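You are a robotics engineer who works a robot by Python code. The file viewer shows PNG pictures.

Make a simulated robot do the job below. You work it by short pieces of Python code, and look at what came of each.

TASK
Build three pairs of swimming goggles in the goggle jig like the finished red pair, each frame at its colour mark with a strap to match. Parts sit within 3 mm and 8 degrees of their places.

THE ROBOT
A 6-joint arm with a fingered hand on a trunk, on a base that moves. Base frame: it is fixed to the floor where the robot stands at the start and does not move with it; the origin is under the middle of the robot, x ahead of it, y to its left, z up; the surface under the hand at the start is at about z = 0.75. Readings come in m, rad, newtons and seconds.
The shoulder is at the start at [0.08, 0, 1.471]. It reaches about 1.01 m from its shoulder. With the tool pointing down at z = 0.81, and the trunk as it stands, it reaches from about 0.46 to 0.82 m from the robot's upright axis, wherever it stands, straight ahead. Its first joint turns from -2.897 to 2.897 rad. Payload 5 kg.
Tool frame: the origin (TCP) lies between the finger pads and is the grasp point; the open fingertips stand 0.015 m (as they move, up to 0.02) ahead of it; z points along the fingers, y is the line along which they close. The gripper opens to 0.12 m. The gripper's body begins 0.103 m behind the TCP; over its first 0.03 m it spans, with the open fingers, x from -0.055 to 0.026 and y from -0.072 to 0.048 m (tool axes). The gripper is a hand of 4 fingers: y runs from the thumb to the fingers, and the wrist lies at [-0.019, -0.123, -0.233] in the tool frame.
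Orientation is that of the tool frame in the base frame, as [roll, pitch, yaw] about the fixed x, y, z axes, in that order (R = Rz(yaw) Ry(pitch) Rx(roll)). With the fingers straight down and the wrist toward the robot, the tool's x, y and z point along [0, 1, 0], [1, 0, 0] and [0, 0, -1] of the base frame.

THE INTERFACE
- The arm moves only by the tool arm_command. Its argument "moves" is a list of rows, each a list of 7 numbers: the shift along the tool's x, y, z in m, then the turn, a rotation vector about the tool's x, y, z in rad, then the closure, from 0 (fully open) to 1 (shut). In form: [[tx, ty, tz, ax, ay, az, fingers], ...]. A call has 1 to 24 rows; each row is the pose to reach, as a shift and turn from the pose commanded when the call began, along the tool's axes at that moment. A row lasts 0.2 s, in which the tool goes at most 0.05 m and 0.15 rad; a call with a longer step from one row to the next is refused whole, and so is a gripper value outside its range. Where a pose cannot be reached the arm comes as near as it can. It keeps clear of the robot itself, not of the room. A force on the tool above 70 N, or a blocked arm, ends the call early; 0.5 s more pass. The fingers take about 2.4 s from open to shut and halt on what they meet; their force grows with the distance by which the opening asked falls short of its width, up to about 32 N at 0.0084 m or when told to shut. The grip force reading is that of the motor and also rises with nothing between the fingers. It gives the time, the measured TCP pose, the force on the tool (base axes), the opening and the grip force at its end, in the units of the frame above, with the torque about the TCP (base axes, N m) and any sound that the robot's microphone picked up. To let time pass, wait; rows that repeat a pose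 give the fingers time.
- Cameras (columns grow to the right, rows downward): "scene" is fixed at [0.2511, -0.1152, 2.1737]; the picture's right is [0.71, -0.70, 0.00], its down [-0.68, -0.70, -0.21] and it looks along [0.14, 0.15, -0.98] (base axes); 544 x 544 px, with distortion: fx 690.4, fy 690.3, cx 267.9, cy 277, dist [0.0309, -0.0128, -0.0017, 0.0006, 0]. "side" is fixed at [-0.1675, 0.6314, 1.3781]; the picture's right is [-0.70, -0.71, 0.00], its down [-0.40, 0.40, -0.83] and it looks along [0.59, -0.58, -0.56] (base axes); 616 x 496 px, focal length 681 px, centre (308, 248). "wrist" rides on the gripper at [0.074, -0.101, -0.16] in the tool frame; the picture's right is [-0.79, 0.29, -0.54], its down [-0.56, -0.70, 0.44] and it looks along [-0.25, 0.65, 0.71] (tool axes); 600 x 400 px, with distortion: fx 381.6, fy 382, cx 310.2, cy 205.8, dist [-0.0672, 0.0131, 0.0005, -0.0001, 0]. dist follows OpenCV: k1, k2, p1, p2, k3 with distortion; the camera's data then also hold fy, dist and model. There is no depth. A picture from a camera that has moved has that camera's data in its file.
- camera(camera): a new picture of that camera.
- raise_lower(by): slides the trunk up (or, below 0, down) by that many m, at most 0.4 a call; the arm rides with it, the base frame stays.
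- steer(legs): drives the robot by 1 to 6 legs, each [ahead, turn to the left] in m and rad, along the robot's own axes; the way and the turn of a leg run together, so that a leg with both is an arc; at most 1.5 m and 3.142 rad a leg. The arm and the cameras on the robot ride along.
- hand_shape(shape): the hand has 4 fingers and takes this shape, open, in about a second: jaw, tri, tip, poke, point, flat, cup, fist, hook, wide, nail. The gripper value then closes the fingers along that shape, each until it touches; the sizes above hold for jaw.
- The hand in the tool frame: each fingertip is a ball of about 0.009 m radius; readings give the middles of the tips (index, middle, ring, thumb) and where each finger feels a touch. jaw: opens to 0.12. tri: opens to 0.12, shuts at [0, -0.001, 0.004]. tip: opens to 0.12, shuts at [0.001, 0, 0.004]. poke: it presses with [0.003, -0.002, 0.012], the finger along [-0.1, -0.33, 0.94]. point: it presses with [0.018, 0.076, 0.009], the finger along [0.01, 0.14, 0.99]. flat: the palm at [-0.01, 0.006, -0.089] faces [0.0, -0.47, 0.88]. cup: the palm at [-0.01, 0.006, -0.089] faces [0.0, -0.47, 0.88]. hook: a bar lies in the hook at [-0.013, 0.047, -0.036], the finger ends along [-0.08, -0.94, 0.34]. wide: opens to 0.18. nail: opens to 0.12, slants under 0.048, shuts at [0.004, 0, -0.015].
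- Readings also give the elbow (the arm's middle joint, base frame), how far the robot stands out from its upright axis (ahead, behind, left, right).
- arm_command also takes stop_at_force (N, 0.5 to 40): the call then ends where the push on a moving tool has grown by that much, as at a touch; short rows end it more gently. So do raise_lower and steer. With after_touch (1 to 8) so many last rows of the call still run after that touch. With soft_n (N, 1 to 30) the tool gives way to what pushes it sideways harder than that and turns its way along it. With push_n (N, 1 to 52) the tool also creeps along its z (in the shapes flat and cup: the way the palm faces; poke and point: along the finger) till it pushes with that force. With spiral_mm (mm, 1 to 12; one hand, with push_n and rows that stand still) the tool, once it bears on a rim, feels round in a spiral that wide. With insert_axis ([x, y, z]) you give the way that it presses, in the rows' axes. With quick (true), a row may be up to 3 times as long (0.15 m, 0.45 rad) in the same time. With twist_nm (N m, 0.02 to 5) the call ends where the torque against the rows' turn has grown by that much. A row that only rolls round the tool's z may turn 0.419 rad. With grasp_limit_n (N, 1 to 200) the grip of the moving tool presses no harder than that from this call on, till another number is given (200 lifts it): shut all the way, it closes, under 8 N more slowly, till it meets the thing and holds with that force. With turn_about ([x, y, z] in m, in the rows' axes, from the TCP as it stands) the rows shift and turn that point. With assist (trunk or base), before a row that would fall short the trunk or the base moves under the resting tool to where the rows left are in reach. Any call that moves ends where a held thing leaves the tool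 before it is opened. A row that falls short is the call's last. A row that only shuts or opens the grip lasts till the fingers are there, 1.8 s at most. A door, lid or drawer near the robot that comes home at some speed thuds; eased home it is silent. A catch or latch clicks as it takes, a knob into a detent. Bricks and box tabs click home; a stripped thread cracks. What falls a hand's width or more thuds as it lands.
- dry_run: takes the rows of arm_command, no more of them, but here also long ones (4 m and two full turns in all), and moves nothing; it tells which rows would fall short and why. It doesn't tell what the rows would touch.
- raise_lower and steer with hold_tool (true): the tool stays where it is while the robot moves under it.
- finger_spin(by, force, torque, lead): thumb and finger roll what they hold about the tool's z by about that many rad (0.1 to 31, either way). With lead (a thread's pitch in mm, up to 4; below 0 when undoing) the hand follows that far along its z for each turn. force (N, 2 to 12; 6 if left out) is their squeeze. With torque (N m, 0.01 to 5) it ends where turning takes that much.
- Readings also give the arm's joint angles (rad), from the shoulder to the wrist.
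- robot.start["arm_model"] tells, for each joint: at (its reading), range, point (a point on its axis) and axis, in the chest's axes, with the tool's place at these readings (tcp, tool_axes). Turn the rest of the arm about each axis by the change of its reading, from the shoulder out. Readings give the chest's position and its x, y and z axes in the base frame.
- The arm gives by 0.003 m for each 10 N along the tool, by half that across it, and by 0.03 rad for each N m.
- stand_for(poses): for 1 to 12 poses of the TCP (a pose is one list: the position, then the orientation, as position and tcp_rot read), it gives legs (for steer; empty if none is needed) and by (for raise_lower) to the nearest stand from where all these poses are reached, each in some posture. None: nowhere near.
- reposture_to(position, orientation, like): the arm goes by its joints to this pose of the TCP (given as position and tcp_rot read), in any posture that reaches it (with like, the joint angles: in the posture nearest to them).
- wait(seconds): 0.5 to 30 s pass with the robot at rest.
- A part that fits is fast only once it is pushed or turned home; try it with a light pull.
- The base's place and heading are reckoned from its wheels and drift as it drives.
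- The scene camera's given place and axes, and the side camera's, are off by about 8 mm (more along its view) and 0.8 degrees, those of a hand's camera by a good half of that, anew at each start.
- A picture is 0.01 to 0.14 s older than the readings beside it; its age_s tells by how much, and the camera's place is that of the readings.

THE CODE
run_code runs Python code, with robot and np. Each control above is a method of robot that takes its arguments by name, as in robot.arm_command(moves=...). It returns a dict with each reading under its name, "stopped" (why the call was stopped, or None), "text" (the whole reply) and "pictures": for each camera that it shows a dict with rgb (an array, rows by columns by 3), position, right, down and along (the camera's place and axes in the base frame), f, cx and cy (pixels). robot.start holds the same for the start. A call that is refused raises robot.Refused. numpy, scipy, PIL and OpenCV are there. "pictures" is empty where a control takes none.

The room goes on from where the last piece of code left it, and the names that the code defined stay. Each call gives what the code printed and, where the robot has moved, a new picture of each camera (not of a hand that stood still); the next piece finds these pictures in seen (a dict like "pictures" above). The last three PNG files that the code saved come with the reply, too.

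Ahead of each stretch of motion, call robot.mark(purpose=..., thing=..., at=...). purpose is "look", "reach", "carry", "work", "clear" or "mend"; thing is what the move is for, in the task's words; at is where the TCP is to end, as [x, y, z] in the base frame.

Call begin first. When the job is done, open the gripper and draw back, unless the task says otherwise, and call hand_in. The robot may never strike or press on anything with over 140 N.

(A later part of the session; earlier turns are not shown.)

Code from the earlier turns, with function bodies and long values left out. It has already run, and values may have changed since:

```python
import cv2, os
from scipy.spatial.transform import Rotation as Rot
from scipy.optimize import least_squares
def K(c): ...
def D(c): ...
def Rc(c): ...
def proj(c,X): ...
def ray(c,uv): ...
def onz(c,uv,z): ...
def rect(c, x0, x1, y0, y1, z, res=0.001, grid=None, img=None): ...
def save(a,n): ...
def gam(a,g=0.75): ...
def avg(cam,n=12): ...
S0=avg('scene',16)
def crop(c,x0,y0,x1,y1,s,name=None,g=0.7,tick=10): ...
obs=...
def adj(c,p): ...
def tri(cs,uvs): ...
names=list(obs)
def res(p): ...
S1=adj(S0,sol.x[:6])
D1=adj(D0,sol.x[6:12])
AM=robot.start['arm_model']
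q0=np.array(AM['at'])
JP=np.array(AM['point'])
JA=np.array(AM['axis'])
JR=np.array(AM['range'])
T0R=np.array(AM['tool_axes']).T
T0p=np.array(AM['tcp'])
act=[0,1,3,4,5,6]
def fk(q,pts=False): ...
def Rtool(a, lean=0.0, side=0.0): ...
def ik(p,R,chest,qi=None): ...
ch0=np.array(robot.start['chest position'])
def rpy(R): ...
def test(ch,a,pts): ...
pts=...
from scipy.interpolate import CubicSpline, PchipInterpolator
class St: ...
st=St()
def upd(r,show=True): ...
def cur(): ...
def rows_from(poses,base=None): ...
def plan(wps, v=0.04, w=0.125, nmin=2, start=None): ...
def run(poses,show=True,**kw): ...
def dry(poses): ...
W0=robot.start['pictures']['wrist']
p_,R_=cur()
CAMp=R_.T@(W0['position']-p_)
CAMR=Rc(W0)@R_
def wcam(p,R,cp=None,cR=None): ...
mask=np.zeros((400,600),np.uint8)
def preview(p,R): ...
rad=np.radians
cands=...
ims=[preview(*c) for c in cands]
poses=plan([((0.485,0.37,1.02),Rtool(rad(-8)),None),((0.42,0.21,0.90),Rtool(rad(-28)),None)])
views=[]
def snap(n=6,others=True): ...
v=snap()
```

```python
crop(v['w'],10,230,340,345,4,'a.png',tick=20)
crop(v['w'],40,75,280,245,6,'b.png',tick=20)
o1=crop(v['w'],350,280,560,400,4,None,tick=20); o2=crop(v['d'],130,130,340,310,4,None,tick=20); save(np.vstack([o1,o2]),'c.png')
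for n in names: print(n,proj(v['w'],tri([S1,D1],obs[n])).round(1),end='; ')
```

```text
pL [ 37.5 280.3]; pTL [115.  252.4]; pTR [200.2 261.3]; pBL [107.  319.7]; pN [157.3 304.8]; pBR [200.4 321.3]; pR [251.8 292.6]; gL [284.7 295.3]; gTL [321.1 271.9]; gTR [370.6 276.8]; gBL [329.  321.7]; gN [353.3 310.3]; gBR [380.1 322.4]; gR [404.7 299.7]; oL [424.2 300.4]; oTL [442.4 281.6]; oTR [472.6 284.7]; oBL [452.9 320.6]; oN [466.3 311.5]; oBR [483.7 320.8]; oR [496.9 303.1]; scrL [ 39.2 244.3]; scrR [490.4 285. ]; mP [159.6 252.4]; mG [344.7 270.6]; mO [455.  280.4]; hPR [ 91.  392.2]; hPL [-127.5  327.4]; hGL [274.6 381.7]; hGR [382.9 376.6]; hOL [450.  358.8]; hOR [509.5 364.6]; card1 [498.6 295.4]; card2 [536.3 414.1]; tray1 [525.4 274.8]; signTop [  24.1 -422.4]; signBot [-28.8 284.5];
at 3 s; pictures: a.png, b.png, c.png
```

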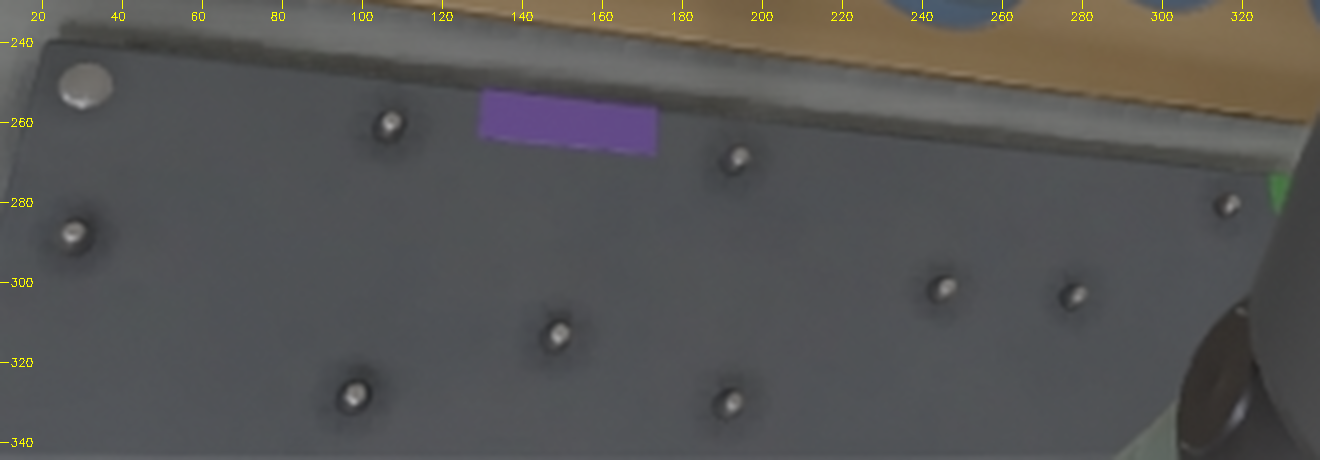

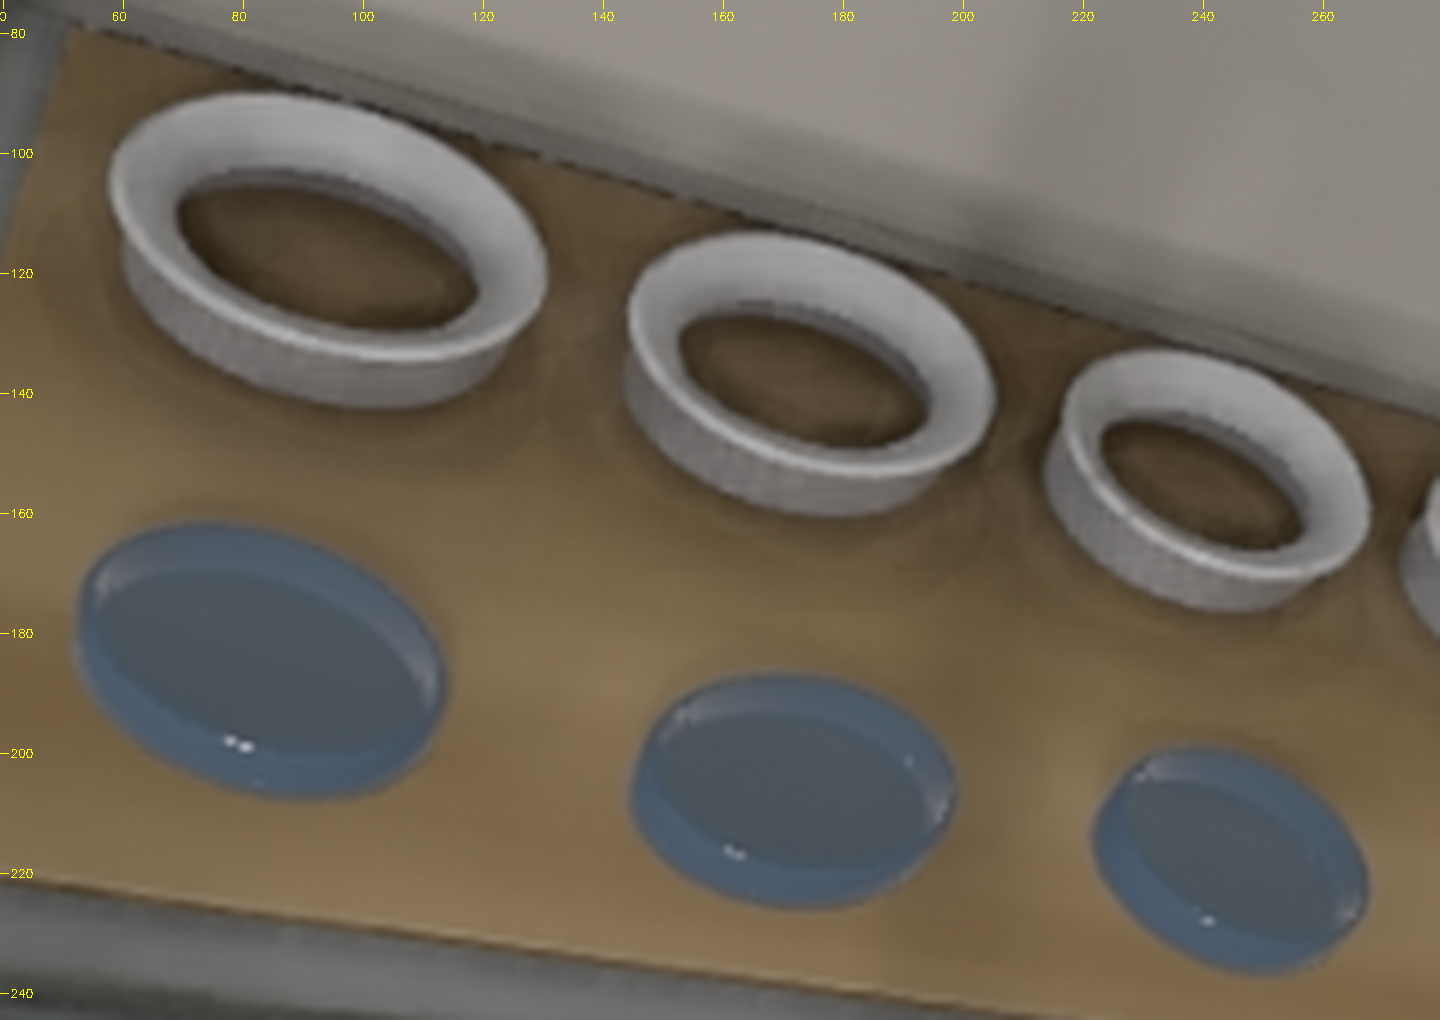

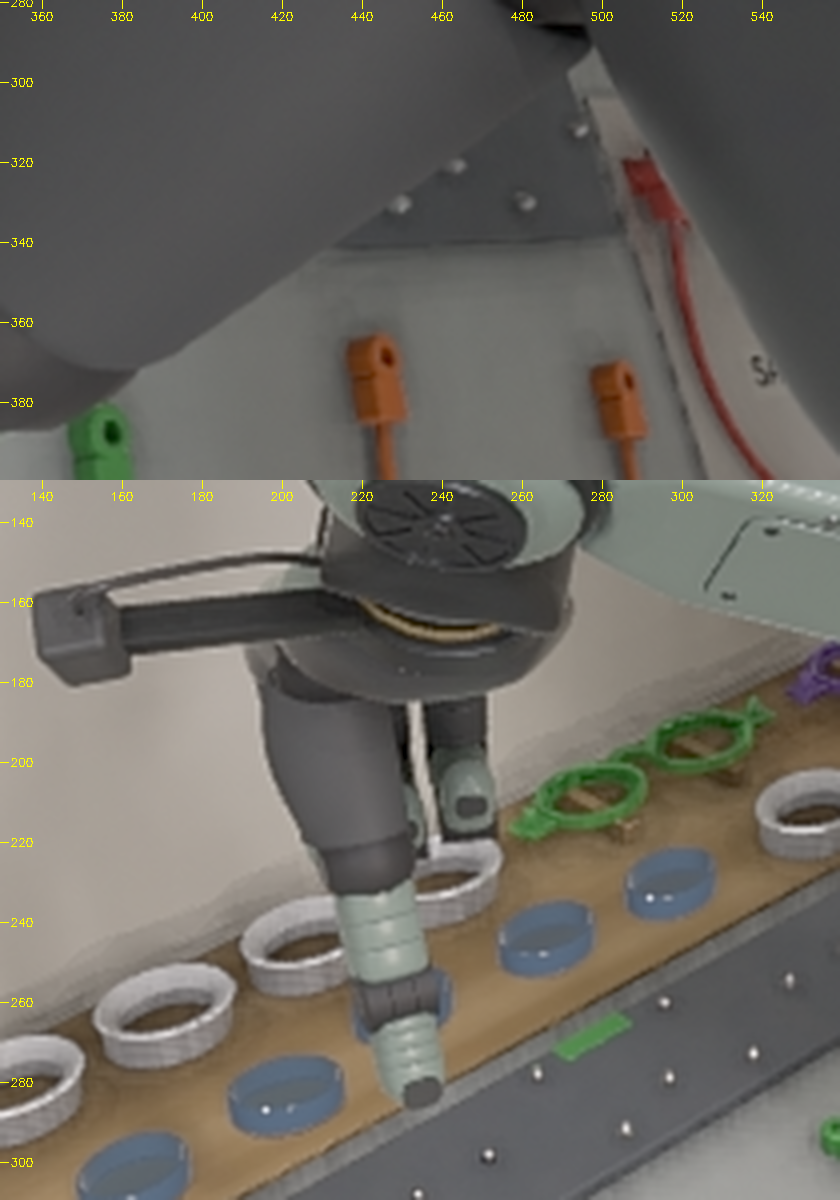

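```python
views[0]['obs']={'pL':(27.8,287.3),'pTL':(107.3,259.8),'pTR':(194.3,268.7),'pBL':(98.3,327.8),'pN':(149.3,312.7),'pBR':(192.5,329.8),'pR':(246,301.2),'gL':(279,303),'gTL':(317.2,280.2),'scrL':(30.8,250.7),'mP':(151.6,260),'oBL':(449.7,330.3),'oN':(463.7,320.7),'oBR':(481,329.8),'oR':(494.5,312),'hGR':(377.7,387.5),'hOL':(446.3,368.3),'hOR':(506.7,374.6)}
poses=plan([((0.415,0.0,0.87),Rtool(rad(-55),0,rad(4)),0.4)])
print(len(poses)); dry(poses)
run(poses)
v=snap()
crop(v['w'],0,0,600,400,2,'a.png',tick=50)
```

```text
7
would fall short: row 5, 6, 7 (row 5: the arm would meet the robot's body; short by 0.017 m and 0.035 rad; the last pose is in reach with the trunk moved by -0.1 m; with assist the robot looks for a place from which the rows are in reach)
fingertips at the last pose, as now bent (base frame): [[0.452, -0.054, 0.866], [0.4, -0.007, 0.92], [0.379, -0.015, 0.932], [0.375, 0.056, 0.869]]
t 4.8 pos [0.4144 0.0543 0.8776] rot [-179.85   -2.92   42.4 ] F [-0.1, -0.6, 0.1] T [-0.02, -0.04, -0.03] w 0.0862 ff 0.1 stopped None
    fingertips: [[-0.0002, 0.0519, 0.0051], [-0.0113, -0.0036, -0.0564], [-0.0337, -0.0077, -0.0653], [-0.0001, -0.0519, 0.0042]]
    out of reach, approached as far as the arm can: row 5 (row 5: the arm would meet the robot's body; short by 0.018 m and 0.035 rad)
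    joints allow a turn about the tool's z of: [0.524, 0.0]
at 5 s; pictures: scene, wrist, side, a.png
```

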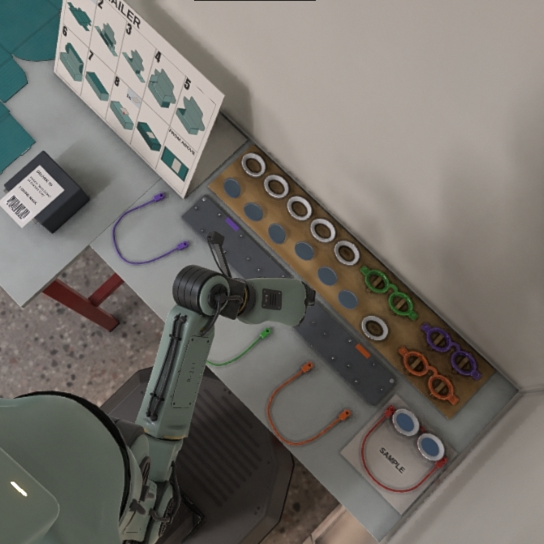

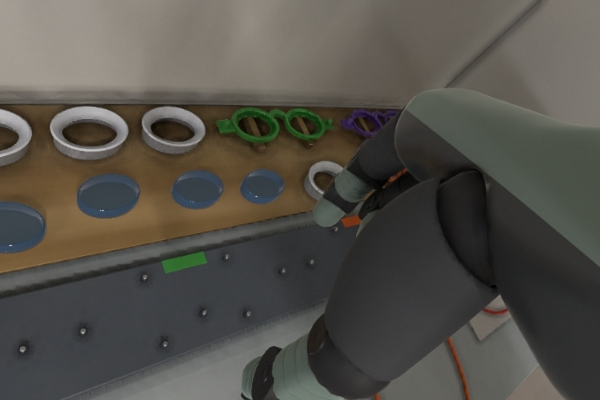

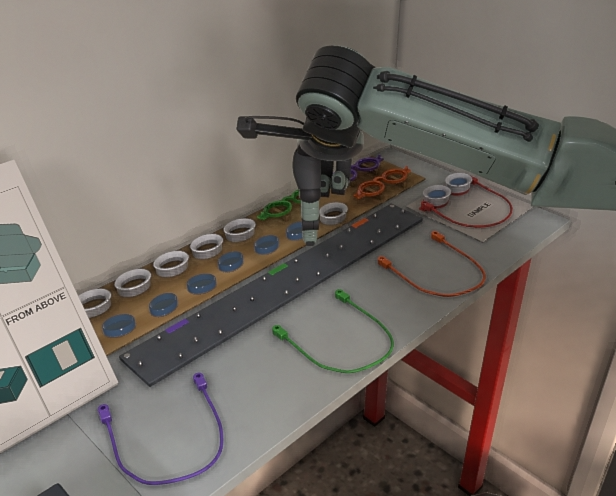

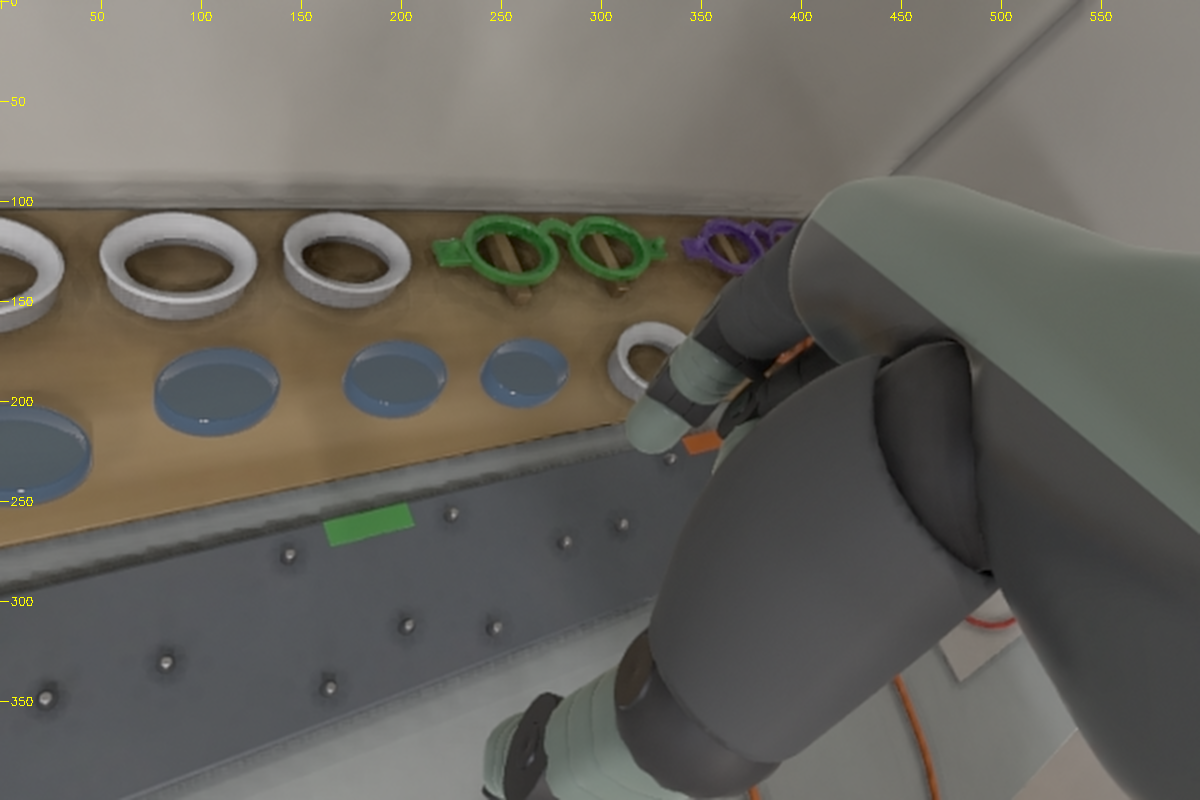

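```python
print(st.r['text'])
st.g=0.29
need=[]
for p in [(0.543,-0.255),(0.612,-0.255),(0.612,-0.08),(0.456,0.255),(0.456,0.064),(0.456,-0.128)]:
    for z in (0.765,0.82): need.append(('frame',(p[0],p[1],z),Rtool(rad(-90),0,rad(20))))
for p,a in [((0.415,0.41),-105),((0.375,0.295),-105),((0.372,0.16),-90),((0.367,0.04),-90),((0.378,-0.07),-95),((0.363,-0.19),-95),((0.446,0.326),-90),((0.446,-0.2),-90)]:
    for z in (0.76,0.80): need.append(('clip',(p[0],p[1],z),Rtool(rad(a))))
for p in [(0.535,0.31),(0.545,0.1),(0.456,0.29),(0.456,0.03),(0.456,-0.16)]:
    for z in (0.765,0.81): need.append(('lens',(p[0],p[1],z),Rtool(rad(0))))
for p in [(0.61,0.32),(0.61,0.04),(0.456,0.29),(0.456,0.03),(0.456,-0.16)]:
    for z in (0.765,0.82): need.append(('seal',(p[0],p[1],z),Rtool(rad(-40),0,rad(20))))
def dry1(p,R):
    t=robot.dry_run(moves=rows_from([(np.array(p),R,st.g)]))['text']; return t.split('\n')[0]
qn=np.array(st.r['joint angles'])
for dx,dz in [(0,0),(0,-0.1),(-0.1,-0.1),(-0.15,-0.12),(-0.15,-0.18)]:
    bad=[]
    for n,p,R in need:
        t=dry1(np.array(p)-[dx,0,dz],R)
        if not t.startswith('every'): bad.append((n,p,t[t.find('(')+7:][:70]))
    print(dx,dz,len(bad))
    for b in bad[:12]: print('   ',b)
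```

```text
t: 4.8
position: [0.4144, 0.0543, 0.8776]
tcp_rot: [-3.139, -0.051, 0.74]
contact_force: [-0.1, -0.6, 0.1]
torque: [-0.02, -0.04, -0.03]
gripper_width: 0.0862
finger_force: 0.1
shape: tip
fingertips: [[-0.0002, 0.0519, 0.0051], [-0.0113, -0.0036, -0.0564], [-0.0337, -0.0077, -0.0653], [-0.0001, -0.0519, 0.0042]]
joint angles: [-0.497, -0.286, 0.0, 2.091, -0.611, -1.578, 1.269]
elbow: [0.0097, -0.0379, 1.0682]
out of reach, approached as far as the arm can: row 5 (row 5: the arm would meet the robot's body; short by 0.018 m and 0.035 rad)
joints allow a turn about the tool's z of: [0.524, 0.0]
trunk travel left (down, up): [-0.75, 0.09]
robot x, y, heading: [-0.0002, 0.002, -0.002]
stands out: [0.472, 0.296, 0.338, 0.338]
chest position: [0.0003, 0.0004, 1.4706]
chest axes: [[1.0, 0.0, 0.0001], [0.0, 1.0, -0.0001], [-0.0001, 0.0001, 1.0]]
0 0 20
    ('frame', (0.543, -0.255, 0.765), " the arm would meet the robot's body; short by 0.352 m and 0.803 rad; ")
    ('frame', (0.543, -0.255, 0.82), " the arm would meet the robot's body; short by 0.339 m and 0.785 rad; ")
    ('frame', (0.456, -0.128, 0.765), " the arm would meet the robot's body; short by 0.217 m and 0.785 rad; ")
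    ('frame', (0.456, -0.128, 0.82), " the arm would meet the robot's body; short by 0.194 m and 0.785 rad; ")
    ('clip', (0.415, 0.41, 0.76), ' the arm is stretched; short by 0.05 m and 0.122 rad; the last pose is')
    ('clip', (0.415, 0.41, 0.8), ' joint 5 at its end (1 is at the shoulder); short by 0.17 m and 0.489 ')
    ('clip', (0.375, 0.295, 0.8), ' joint 5 at its end (1 is at the shoulder); short by 0.122 m and 0.489')
    ('clip', (0.372, 0.16, 0.8), ' joint 5 at its end (1 is at the shoulder); short by 0.009 m and 0.052')
    ('clip', (0.363, -0.19, 0.76), " the arm would meet the robot's body; short by 0.274 m and 0.838 rad; ")
    ('clip', (0.363, -0.19, 0.8), " the arm would meet the robot's body; short by 0.26 m and 0.838 rad; a")
    ('clip', (0.446, -0.2, 0.76), " the arm would meet the robot's body; short by 0.278 m and 0.716 rad; ")
    ('clip', (0.446, -0.2, 0.8), " the arm would meet the robot's body; short by 0.264 m and 0.716 rad; ")
0 -0.1 26
    ('frame', (0.543, -0.255, 0.765), " the arm would meet the robot's body; short by 0.333 m and 0.785 rad; ")
    ('frame', (0.543, -0.255, 0.82), " the arm would meet the robot's body; short by 0.335 m and 0.785 rad; ")
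    ('frame', (0.456, 0.255, 0.82), ' joint 5 at its end (1 is at the shoulder); short by 0.051 m and 0.209')
    ('frame', (0.456, -0.128, 0.765), " the arm would meet the robot's body; short by 0.186 m and 0.785 rad; ")
    ('frame', (0.456, -0.128, 0.82), " the arm would meet the robot's body; short by 0.191 m and 0.785 rad; ")
    ('clip', (0.415, 0.41, 0.76), ' joint 5 at its end (1 is at the shoulder); short by 0.215 m and 0.611')
    ('clip', (0.415, 0.41, 0.8), ' joint 5 at its end (1 is at the shoulder); short by 0.232 m and 0.646')
    ('clip', (0.375, 0.295, 0.76), ' joint 5 at its end (1 is at the shoulder); short by 0.143 m and 0.593')
    ('clip', (0.375, 0.295, 0.8), ' joint 5 at its end (1 is at the shoulder); short by 0.153 m and 0.628')
    ('clip', (0.372, 0.16, 0.76), ' joint 5 at its end (1 is at the shoulder); short by 0.043 m and 0.262')
    ('clip', (0.372, 0.16, 0.8), ' joint 5 at its end (1 is at the shoulder); short by 0.054 m and 0.349')
    ('clip', (0.367, 0.04, 0.76), ' joint 5 at its end (1 is at the shoulder); short by 0.006 m and 0.087')
-0.1 -0.1 12
    ('clip', (0.415, 0.41, 0.76), ' joint 5 at its end (1 is at the shoulder); short by 0.173 m and 0.489')
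    ('clip', (0.415, 0.41, 0.8), ' joint 5 at its end (1 is at the shoulder); short by 0.214 m and 0.593')
    ('clip', (0.375, 0.295, 0.76), ' joint 5 at its end (1 is at the shoulder); short by 0.123 m and 0.506')
    ('clip', (0.375, 0.295, 0.8), ' joint 5 at its end (1 is at the shoulder); short by 0.14 m and 0.576 ')
    ('clip', (0.372, 0.16, 0.76), ' joint 5 at its end (1 is at the shoulder); short by 0.021 m and 0.14 ')
    ('clip', (0.372, 0.16, 0.8), ' joint 5 at its end (1 is at the shoulder); short by 0.041 m and 0.244')
    ('clip', (0.367, 0.04, 0.8), ' joint 5 at its end (1 is at the shoulder); short by 0.007 m and 0.087')
    ('clip', (0.446, 0.326, 0.8), ' joint 5 at its end (1 is at the shoulder); short by 0.097 m and 0.244')
    ('lens', (0.456, -0.16, 0.765), " the arm would meet the robot's body; short by 0.256 m and 0.838 rad; ")
    ('lens', (0.456, -0.16, 0.81), " the arm would meet the robot's body; short by 0.258 m and 0.838 rad; ")
    ('seal', (0.456, -0.16, 0.765), " the arm would meet the robot's body; short by 0.256 m and 0.332 rad; ")
    ('seal', (0.456, -0.16, 0.82), " the arm would meet the robot's body; short by 0.259 m and 0.332 rad; ")
-0.15 -0.12 12
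    ('clip', (0.415, 0.41, 0.76), ' the arm is stretched; short by 0.062 m and 0.157 rad; the last pose i')
    ('clip', (0.415, 0.41, 0.8), ' joint 5 at its end (1 is at the shoulder); short by 0.218 m and 0.576')
    ('clip', (0.375, 0.295, 0.76), ' joint 5 at its end (1 is at the shoulder); short by 0.123 m and 0.471')
    ('clip', (0.375, 0.295, 0.8), ' joint 5 at its end (1 is at the shoulder); short by 0.148 m and 0.559')
    ('clip', (0.372, 0.16, 0.76), ' joint 5 at its end (1 is at the shoulder); short by 0.018 m and 0.087')
    ('clip', (0.372, 0.16, 0.8), ' joint 5 at its end (1 is at the shoulder); short by 0.049 m and 0.227')
    ('clip', (0.367, 0.04, 0.8), ' joint 5 at its end (1 is at the shoulder); short by 0.012 m and 0.087')
    ('clip', (0.446, 0.326, 0.76), ' the arm is stretched; short by 0.01 m and 0.017 rad; the last pose is')
    ('lens', (0.456, -0.16, 0.765), " the arm would meet the robot's body; short by 0.285 m and 0.82 rad; a")
    ('lens', (0.456, -0.16, 0.81), " the arm would meet the robot's body; short by 0.29 m and 0.82 rad; an")
    ('seal', (0.456, -0.16, 0.765), " the arm would meet the robot's body; short by 0.285 m and 0.332 rad; ")
    ('seal', (0.456, -0.16, 0.82), " the arm would meet the robot's body; short by 0.292 m and 0.332 rad; ")
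-0.15 -0.18 15
    ('clip', (0.415, 0.41, 0.76), ' joint 5 at its end (1 is at the shoulder); short by 0.231 m and 0.611')
    ('clip', (0.415, 0.41, 0.8), ' joint 5 at its end (1 is at the shoulder); short by 0.256 m and 0.646')
    ('clip', (0.375, 0.295, 0.76), ' joint 5 at its end (1 is at the shoulder); short by 0.155 m and 0.593')
    ('clip', (0.375, 0.295, 0.8), ' joint 5 at its end (1 is at the shoulder); short by 0.178 m and 0.628')
    ('clip', (0.372, 0.16, 0.76), ' joint 5 at its end (1 is at the shoulder); short by 0.061 m and 0.279')
    ('clip', (0.372, 0.16, 0.8), ' joint 5 at its end (1 is at the shoulder); short by 0.086 m and 0.349')
    ('clip', (0.367, 0.04, 0.76), ' joint 5 at its end (1 is at the shoulder); short by 0.023 m and 0.157')
    ('clip', (0.367, 0.04, 0.8), ' joint 5 at its end (1 is at the shoulder); short by 0.048 m and 0.244')
    ('clip', (0.378, -0.07, 0.8), ' joint 5 at its end (1 is at the shoulder); short by 0.033 m and 0.14 ')
    ('clip', (0.446, 0.326, 0.76), ' joint 5 at its end (1 is at the shoulder); short by 0.118 m and 0.262')
    ('clip', (0.446, 0.326, 0.8), ' joint 5 at its end (1 is at the shoulder); short by 0.169 m and 0.367')
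    ('lens', (0.456, -0.16, 0.765), " the arm would meet the robot's body; short by 0.293 m and 0.82 rad; a")
at 5 s; pictures: scene, wrist, side
```

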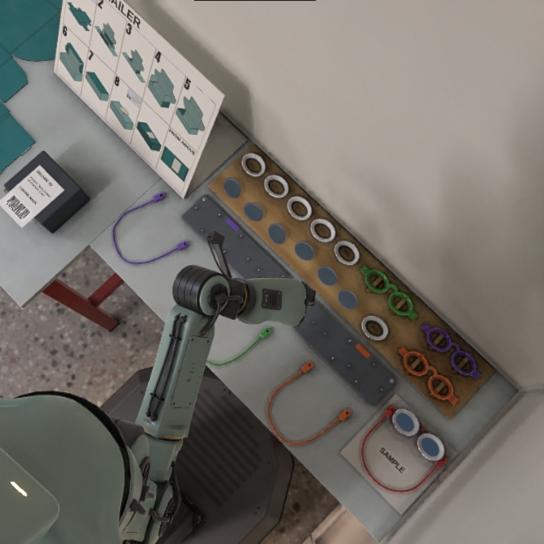

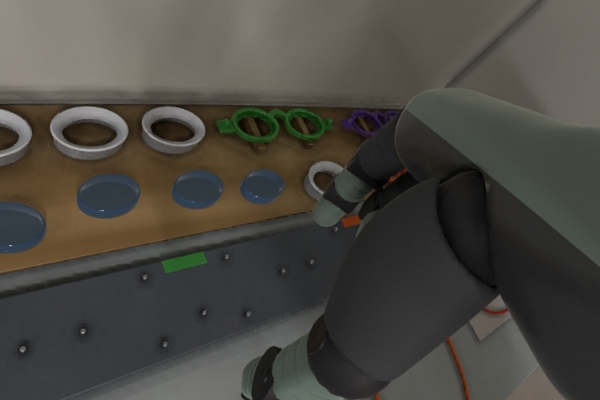

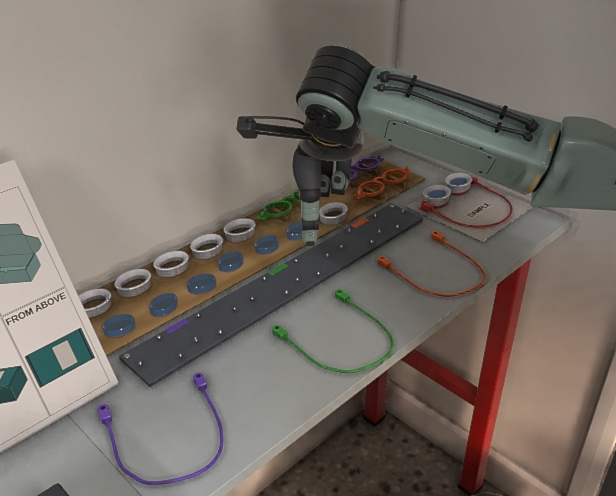

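```python
def margins(p,R,ch):
    q,e=ik(np.array(p,float),R,ch,np.array([0,0.1,0,1.4,-0.5,-1.4,1.4]))
    return e,q
def evalset(need,ch,verbose=False):
    worst=[9,9,9,0]
    for n,p,R in need:
        e,q=margins(p,R,ch)
        worst=[min(worst[0],q[1]),min(worst[1],q[3]),min(worst[2],q[5]),max(worst[3],e)]
        if verbose and (q[1]<-0.15 or q[3]<0.45 or q[5]<-1.9 or e>1e-3): print('    ',n,p,q[act].round(2),round(e,3))
    return np.round(worst,3)
def mk(cl):
    nd=[x for x in need if x[0]!='clip']
    for p,a in [((0.415,0.41),-105),((0.375,0.295),-105),((0.372,0.16),-90),((0.367,0.04),-90),((0.378,-0.07),-95),((0.363,-0.19),-95),((0.446,0.326),-90),((0.446,-0.2),-90)]:
        for z in (0.76,0.79): nd.append(('clip',(p[0],p[1],z),Rtool(rad(a),0,rad(cl))))
    return nd
for dx,dz in [(-0.08,0),(-0.1,0),(-0.1,-0.04),(-0.12,-0.04),(-0.14,-0.06)]:
    for cl in (20,30):
        print(dx,dz,cl,evalset(mk(cl),ch0+[dx,0,dz],True))
```

```text
seal (0.456, 0.03, 0.765) [-0.11 -0.17  1.6  -0.36 -0.78  1.1 ] 0.0
     seal (0.456, 0.03, 0.82) [-0.11 -0.19  1.79 -0.31 -0.93  1.03] 0.0
     clip (0.415, 0.41, 0.76) [-0.99  0.78  0.29 -0.45 -1.52  3.  ] 0.057
     clip (0.415, 0.41, 0.79) [-0.99  0.81  0.29 -0.45 -1.58  3.  ] 0.043
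     clip (0.367, 0.04, 0.79) [-0.54 -0.15  1.66 -0.72 -1.6   2.25] 0.0
     clip (0.378, -0.07, 0.76) [-0.21 -0.17  1.59 -0.73 -1.37  2.12] 0.0
     clip (0.378, -0.07, 0.79) [-0.21 -0.19  1.7  -0.72 -1.43  2.06] 0.0
     clip (0.363, -0.19, 0.76) [ 0.21 -0.21  1.62 -0.69 -1.09  1.79] 0.0
     clip (0.363, -0.19, 0.79) [ 0.21 -0.23  1.73 -0.66 -1.16  1.73] 0.0
     clip (0.446, 0.326, 0.76) [-0.91  0.75  0.21 -0.64 -1.39  2.86] 0.003
-0.08 0 20 [-0.227  0.208 -1.838  0.057]
     seal (0.456, 0.03, 0.765) [-0.11 -0.17  1.6  -0.36 -0.78  1.1 ] 0.0
     seal (0.456, 0.03, 0.82) [-0.11 -0.19  1.79 -0.31 -0.93  1.03] 0.0
     clip (0.415, 0.41, 0.76) [-1.01  0.68  0.48 -0.55 -1.59  3.  ] 0.073
     clip (0.415, 0.41, 0.79) [-1.02  0.7   0.51 -0.56 -1.66  3.  ] 0.059
     clip (0.375, 0.295, 0.76) [-0.99  0.43  0.8  -0.6  -1.74  3.  ] 0.023
     clip (0.375, 0.295, 0.79) [-1.01  0.43  0.87 -0.61 -1.82  3.  ] 0.01
     clip (0.367, 0.04, 0.76) [-0.61 -0.19  1.54 -0.82 -1.44  2.51] 0.0
     clip (0.367, 0.04, 0.79) [-0.61 -0.21  1.65 -0.81 -1.5   2.45] 0.0
     clip (0.378, -0.07, 0.76) [-0.24 -0.24  1.58 -0.83 -1.23  2.33] 0.0
     clip (0.378, -0.07, 0.79) [-0.24 -0.26  1.69 -0.81 -1.29  2.26] 0.0
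     clip (0.363, -0.19, 0.76) [ 0.23 -0.28  1.61 -0.77 -0.89  1.97] 0.0
     clip (0.363, -0.19, 0.79) [ 0.23 -0.3   1.72 -0.72 -0.96  1.89] 0.0
     clip (0.446, 0.326, 0.76) [-0.96  0.67  0.32 -0.75 -1.4   3.  ] 0.003
-0.08 0 30 [-0.3    0.317 -1.819  0.073]
     seal (0.61, 0.32, 0.765) [-0.6   0.76  0.21 -0.93 -0.68  2.07] 0.005
     clip (0.415, 0.41, 0.76) [-0.96  0.8   0.26 -0.46 -1.49  3.  ] 0.063
     clip (0.415, 0.41, 0.79) [-0.97  0.84  0.25 -0.47 -1.54  3.  ] 0.049
     clip (0.363, -0.19, 0.76) [ 0.2  -0.16  1.58 -0.69 -1.1   1.8 ] 0.0
     clip (0.363, -0.19, 0.79) [ 0.2  -0.18  1.69 -0.66 -1.17  1.74] 0.0
     clip (0.446, 0.326, 0.76) [-0.88  0.76  0.21 -0.65 -1.36  2.83] 0.011
     clip (0.446, 0.326, 0.79) [-0.88  0.69  0.45 -0.64 -1.52  2.73] 0.0
-0.1 0 20 [-0.18   0.208 -1.794  0.063]
     seal (0.61, 0.32, 0.765) [-0.6   0.76  0.21 -0.93 -0.68  2.07] 0.005
     clip (0.415, 0.41, 0.76) [-0.99  0.7   0.44 -0.56 -1.55  3.  ] 0.076
     clip (0.415, 0.41, 0.79) [-1.    0.73  0.46 -0.57 -1.62  3.  ] 0.061
     clip (0.375, 0.295, 0.76) [-0.96  0.48  0.73 -0.61 -1.7   3.  ] 0.022
     clip (0.375, 0.295, 0.79) [-0.98  0.47  0.8  -0.62 -1.78  3.  ] 0.008
     clip (0.367, 0.04, 0.76) [-0.57 -0.15  1.51 -0.82 -1.41  2.48] 0.0
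     clip (0.367, 0.04, 0.79) [-0.57 -0.17  1.62 -0.81 -1.47  2.42] 0.0
     clip (0.378, -0.07, 0.76) [-0.23 -0.19  1.55 -0.83 -1.22  2.31] 0.0
     clip (0.378, -0.07, 0.79) [-0.23 -0.22  1.66 -0.81 -1.29  2.24] 0.0
     clip (0.363, -0.19, 0.76) [ 0.21 -0.23  1.58 -0.77 -0.91  1.97] 0.0
     clip (0.363, -0.19, 0.79) [ 0.21 -0.25  1.69 -0.72 -0.97  1.9 ] 0.0
     clip (0.446, 0.326, 0.76) [-0.93  0.71  0.25 -0.76 -1.35  3.  ] 0.009
-0.1 0 30 [-0.254  0.208 -1.776  0.076]
     clip (0.415, 0.41, 0.76) [-0.97  0.85  0.25 -0.47 -1.56  3.  ] 0.045
     clip (0.415, 0.41, 0.79) [-0.97  0.89  0.23 -0.47 -1.61  3.  ] 0.032
     clip (0.375, 0.295, 0.79) [-0.92  0.47  0.97 -0.54 -1.93  2.81] 0.0
     clip (0.378, -0.07, 0.79) [-0.19 -0.16  1.78 -0.71 -1.52  1.97] 0.0
     clip (0.363, -0.19, 0.76) [ 0.2  -0.18  1.72 -0.66 -1.2   1.72] 0.0
     clip (0.363, -0.19, 0.79) [ 0.2  -0.19  1.81 -0.64 -1.27  1.66] 0.0
-0.1 -0.04 20 [-0.192  0.234 -1.932  0.045]
     clip (0.415, 0.41, 0.76) [-1.    0.73  0.47 -0.57 -1.64  3.  ] 0.057
     clip (0.415, 0.41, 0.79) [-1.01  0.75  0.49 -0.58 -1.7   3.  ] 0.043
     clip (0.375, 0.295, 0.76) [-0.98  0.47  0.82 -0.63 -1.8   3.  ] 0.003
     clip (0.367, 0.04, 0.76) [-0.57 -0.18  1.65 -0.81 -1.49  2.39] 0.0
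     clip (0.367, 0.04, 0.79) [-0.57 -0.19  1.75 -0.81 -1.55  2.33] 0.0
     clip (0.378, -0.07, 0.76) [-0.23 -0.22  1.69 -0.81 -1.31  2.22] 0.0
     clip (0.378, -0.07, 0.79) [-0.23 -0.23  1.79 -0.79 -1.37  2.16] 0.0
     clip (0.363, -0.19, 0.76) [ 0.21 -0.26  1.72 -0.71 -1.    1.88] 0.0
     clip (0.363, -0.19, 0.79) [ 0.21 -0.27  1.82 -0.68 -1.06  1.81] 0.0
-0.1 -0.04 30 [-0.273  0.467 -1.891  0.057]
     clip (0.415, 0.41, 0.76) [-0.95  0.87  0.21 -0.48 -1.52  3.  ] 0.052
     clip (0.415, 0.41, 0.79) [-0.95  0.91  0.21 -0.48 -1.58  2.99] 0.039
     clip (0.446, 0.326, 0.76) [-0.86  0.76  0.33 -0.65 -1.47  2.74] 0.0
-0.12 -0.04 20 [-0.144  0.208 -1.892  0.052]
     clip (0.415, 0.41, 0.76) [-0.98  0.76  0.42 -0.58 -1.6   3.  ] 0.06
     clip (0.415, 0.41, 0.79) [-0.99  0.79  0.43 -0.59 -1.66  3.  ] 0.047
     clip (0.375, 0.295, 0.76) [-0.95  0.52  0.73 -0.64 -1.76  3.  ] 0.003
     clip (0.378, -0.07, 0.76) [-0.21 -0.17  1.65 -0.8  -1.3   2.2 ] 0.0
     clip (0.378, -0.07, 0.79) [-0.21 -0.19  1.75 -0.79 -1.36  2.14] 0.0
     clip (0.363, -0.19, 0.76) [ 0.2  -0.21  1.68 -0.71 -1.01  1.88] 0.0
     clip (0.363, -0.19, 0.79) [ 0.2  -0.23  1.78 -0.68 -1.08  1.82] 0.0
-0.12 -0.04 30 [-0.225  0.419 -1.851  0.06 ]
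     clip (0.415, 0.41, 0.76) [-0.93  0.9   0.21 -0.49 -1.54  2.97] 0.051
     clip (0.415, 0.41, 0.79) [-0.93  0.94  0.21 -0.5  -1.59  2.96] 0.039
     clip (0.375, 0.295, 0.79) [-0.87  0.54  0.91 -0.56 -1.91  2.75] 0.0
     clip (0.446, 0.326, 0.76) [-0.83  0.77  0.38 -0.65 -1.51  2.69] 0.0
-0.14 -0.06 20 [-0.097  0.208 -1.912  0.051]
     clip (0.415, 0.41, 0.76) [-0.96  0.8   0.38 -0.6  -1.6   3.  ] 0.056
     clip (0.415, 0.41, 0.79) [-0.97  0.84  0.38 -0.61 -1.65  3.  ] 0.042
     clip (0.363, -0.19, 0.76) [ 0.19 -0.17  1.71 -0.69 -1.07  1.85] 0.0
     clip (0.363, -0.19, 0.79) [ 0.19 -0.18  1.8  -0.67 -1.14  1.79] 0.0
-0.14 -0.06 30 [-0.182  0.377 -1.87   0.056]
at 5 s; pictures: none, as the robot has not moved
```

```python
crop(views[1]['w'],0,210,370,370,4,'a.png',tick=20)
crop(views[1]['w'],205,90,405,165,7,'b.png',tick=20)
robot.mark(purpose='reach',thing='orange frame',at=[0.543,-0.255,0.78])
upd(robot.steer(legs=[[-0.105,0.0]],hold_tool=True))
upd(robot.raise_lower(by=-0.035,hold_tool=True))
print(st.r['text'])
v=snap()
crop(v['w'],0,210,370,370,4,'c.png',tick=20)
```

```text
t 7.7 pos [0.4136 0.0559 0.8788] rot [-179.97   -2.86   42.46] F [1.3, 0.1, 0.7] T [-0.02, -0.02, 0.0] w 0.0797 ff 0.0 stopped None
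    fingertips: [[-0.0002, 0.0488, 0.0049], [-0.0113, -0.0036, -0.0564], [-0.0337, -0.0077, -0.0653], [-0.0004, -0.051, 0.0037]]
t 8.9 pos [0.4136 0.0558 0.8791] rot [179.91  -2.86  42.46] F [0.4, 0.3, -0.3] T [0.01, -0.02, 0.0] w 0.0797 ff 0.0 stopped None
    fingertips: [[-0.0002, 0.0488, 0.0049], [-0.0113, -0.0036, -0.0564], [-0.0337, -0.0077, -0.0653], [-0.0004, -0.051, 0.0037]]
t: 8.9
position: [0.4136, 0.0558, 0.8791]
tcp_rot: [3.14, -0.05, 0.741]
contact_force: [0.4, 0.3, -0.3]
torque: [0.01, -0.02, 0.0]
gripper_width: 0.0797
finger_force: 0.0
shape: tip
fingertips: [[-0.0002, 0.0488, 0.0049], [-0.0113, -0.0036, -0.0564], [-0.0337, -0.0077, -0.0653], [-0.0004, -0.051, 0.0037]]
joint angles: [-0.358, -0.031, 0.0, 1.962, -0.576, -1.606, 1.087]
elbow: [-0.0016, 0.0118, 1.0251]
trunk travel left (down, up): [-0.715, 0.125]
robot x, y, heading: [-0.1039, 0.0012, 0.003]
stands out: [0.577, 0.296, 0.338, 0.338]
chest position: [-0.1058, -0.0, 1.4359]
chest axes: [[1.0, 0.0012, 0.0], [-0.0012, 1.0, 0.0], [0.0, 0.0, 1.0]]
at 9 s; pictures: scene, wrist, side, a.png, b.png, c.png
```

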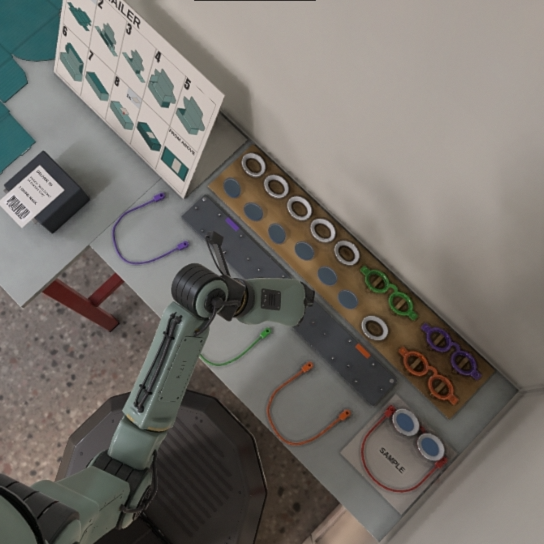

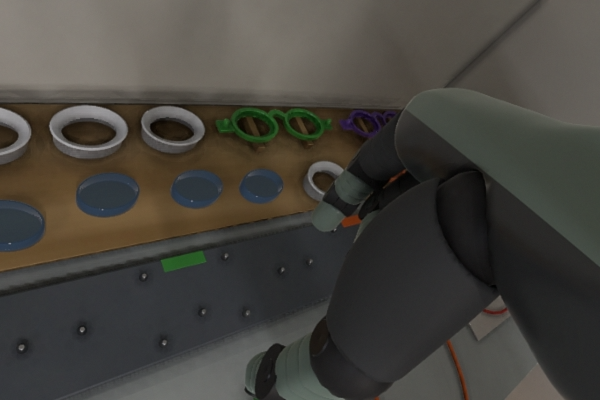

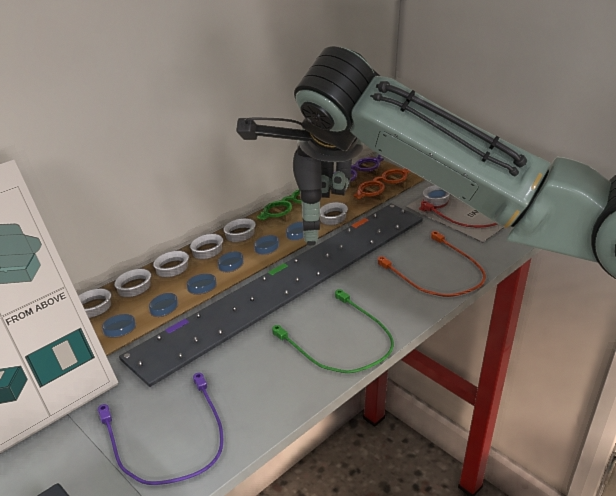

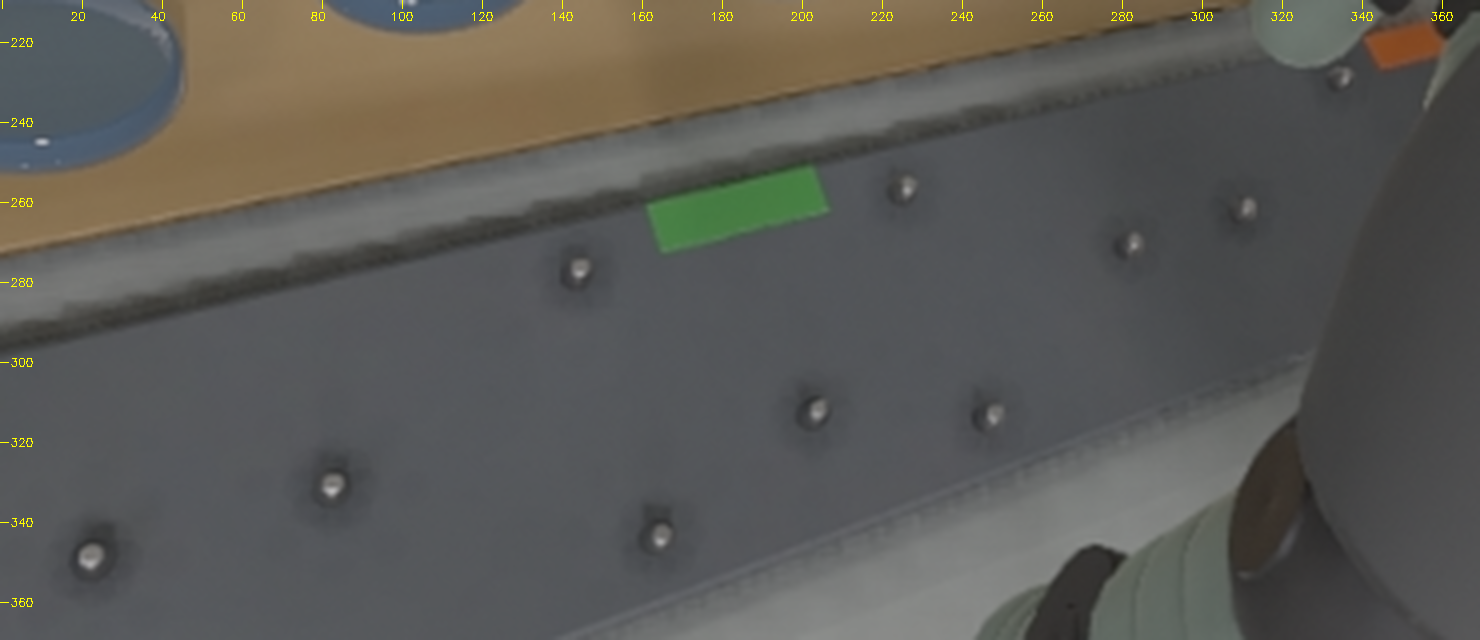

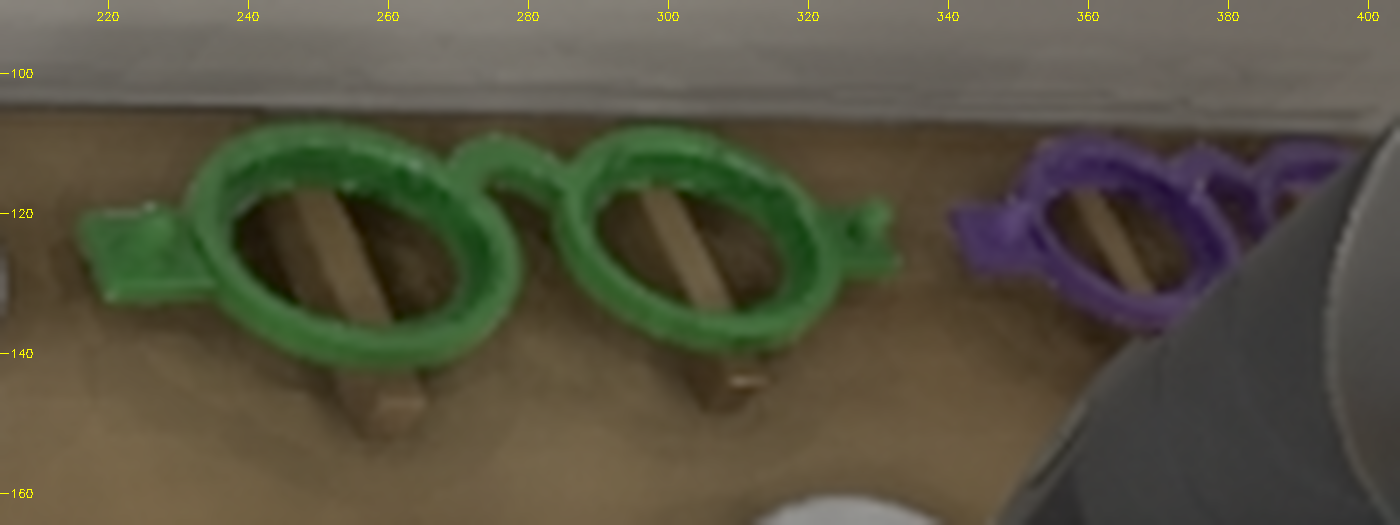

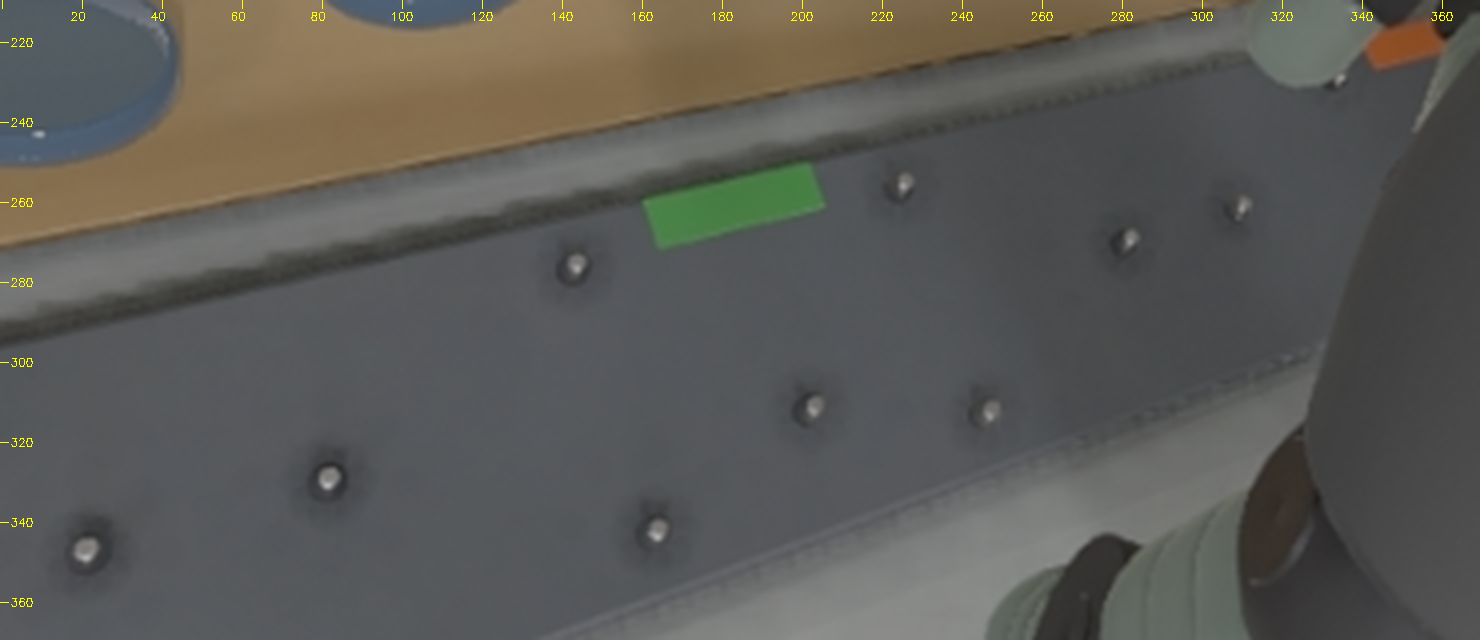

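```python
views[1]['obs']={'pR':(22.3,348.3),'gL':(82.6,330.3),'gTL':(144.5,276.5),'gTR':(226.3,256),'gBL':(164.8,343),'gN':(203.8,311.7),'gBR':(247.8,312.8),'gR':(283,270),'oL':(311.5,261.2),'oTL':(335.3,228.6),'mG':(184,261.6)}
views[2]['obs']={'pR':(21.2,346.6),'gL':(81.7,328.7),'gTL':(143.6,275.2),'gTR':(225.5,255.2),'gBL':(163.9,341.7),'gN':(203,310.8),'gBR':(247,312),'gR':(282.2,269.2),'oL':(310,260.8),'mG':(183.1,260.7)}
def go(wps,show=True,v=0.04,w=0.125,nmin=2,hold=0,check=True,**kw):
    poses=plan(wps,v,w,nmin); poses=poses+[poses[-1]]*hold
    if check:
        t=robot.dry_run(moves=rows_from(poses))['text']
        if not t.startswith('every'): raise RuntimeError(t)
    return run(poses,show,**kw)
go([((0.445,-0.11,0.85),Rtool(rad(-72),0,rad(8)),0.6)])
v=snap()
crop(v['w'],0,0,600,400,2,'a.png',tick=50)
for v_ in views:
    print(v_['R'].T@(v_['w']['position']-v_['p']), Rot.from_matrix(CAMR.T@(Rc(v_['w'])@v_['R'])).as_rotvec())
```

```text
t 10.6 pos [ 0.4441 -0.1106  0.8505] rot [-179.74   -8.02   17.99] F [0.6, 0.2, 0.1] T [-0.02, -0.02, 0.01] w 0.047 ff 0.0 stopped None
    fingertips: [[0.001, 0.0291, 0.004], [-0.0129, -0.004, -0.0573], [-0.033, -0.008, -0.0676], [0.0005, -0.0328, 0.0033]]
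    joints allow a turn about the tool's z of: [0.873, -3.142]
[ 0.0732 -0.1017 -0.159 ] [-0.0006  0.0006 -0.0012]
[ 0.0755 -0.1013 -0.161 ] [-0.0001 -0.0023 -0.0015]
[ 0.0748 -0.0997 -0.1581] [-0.0025 -0.0013  0.0008]
[ 0.0758 -0.0997 -0.1582] [-0.0021 -0.0018 -0.0016]
at 11 s; pictures: scene, wrist, side, a.png
```

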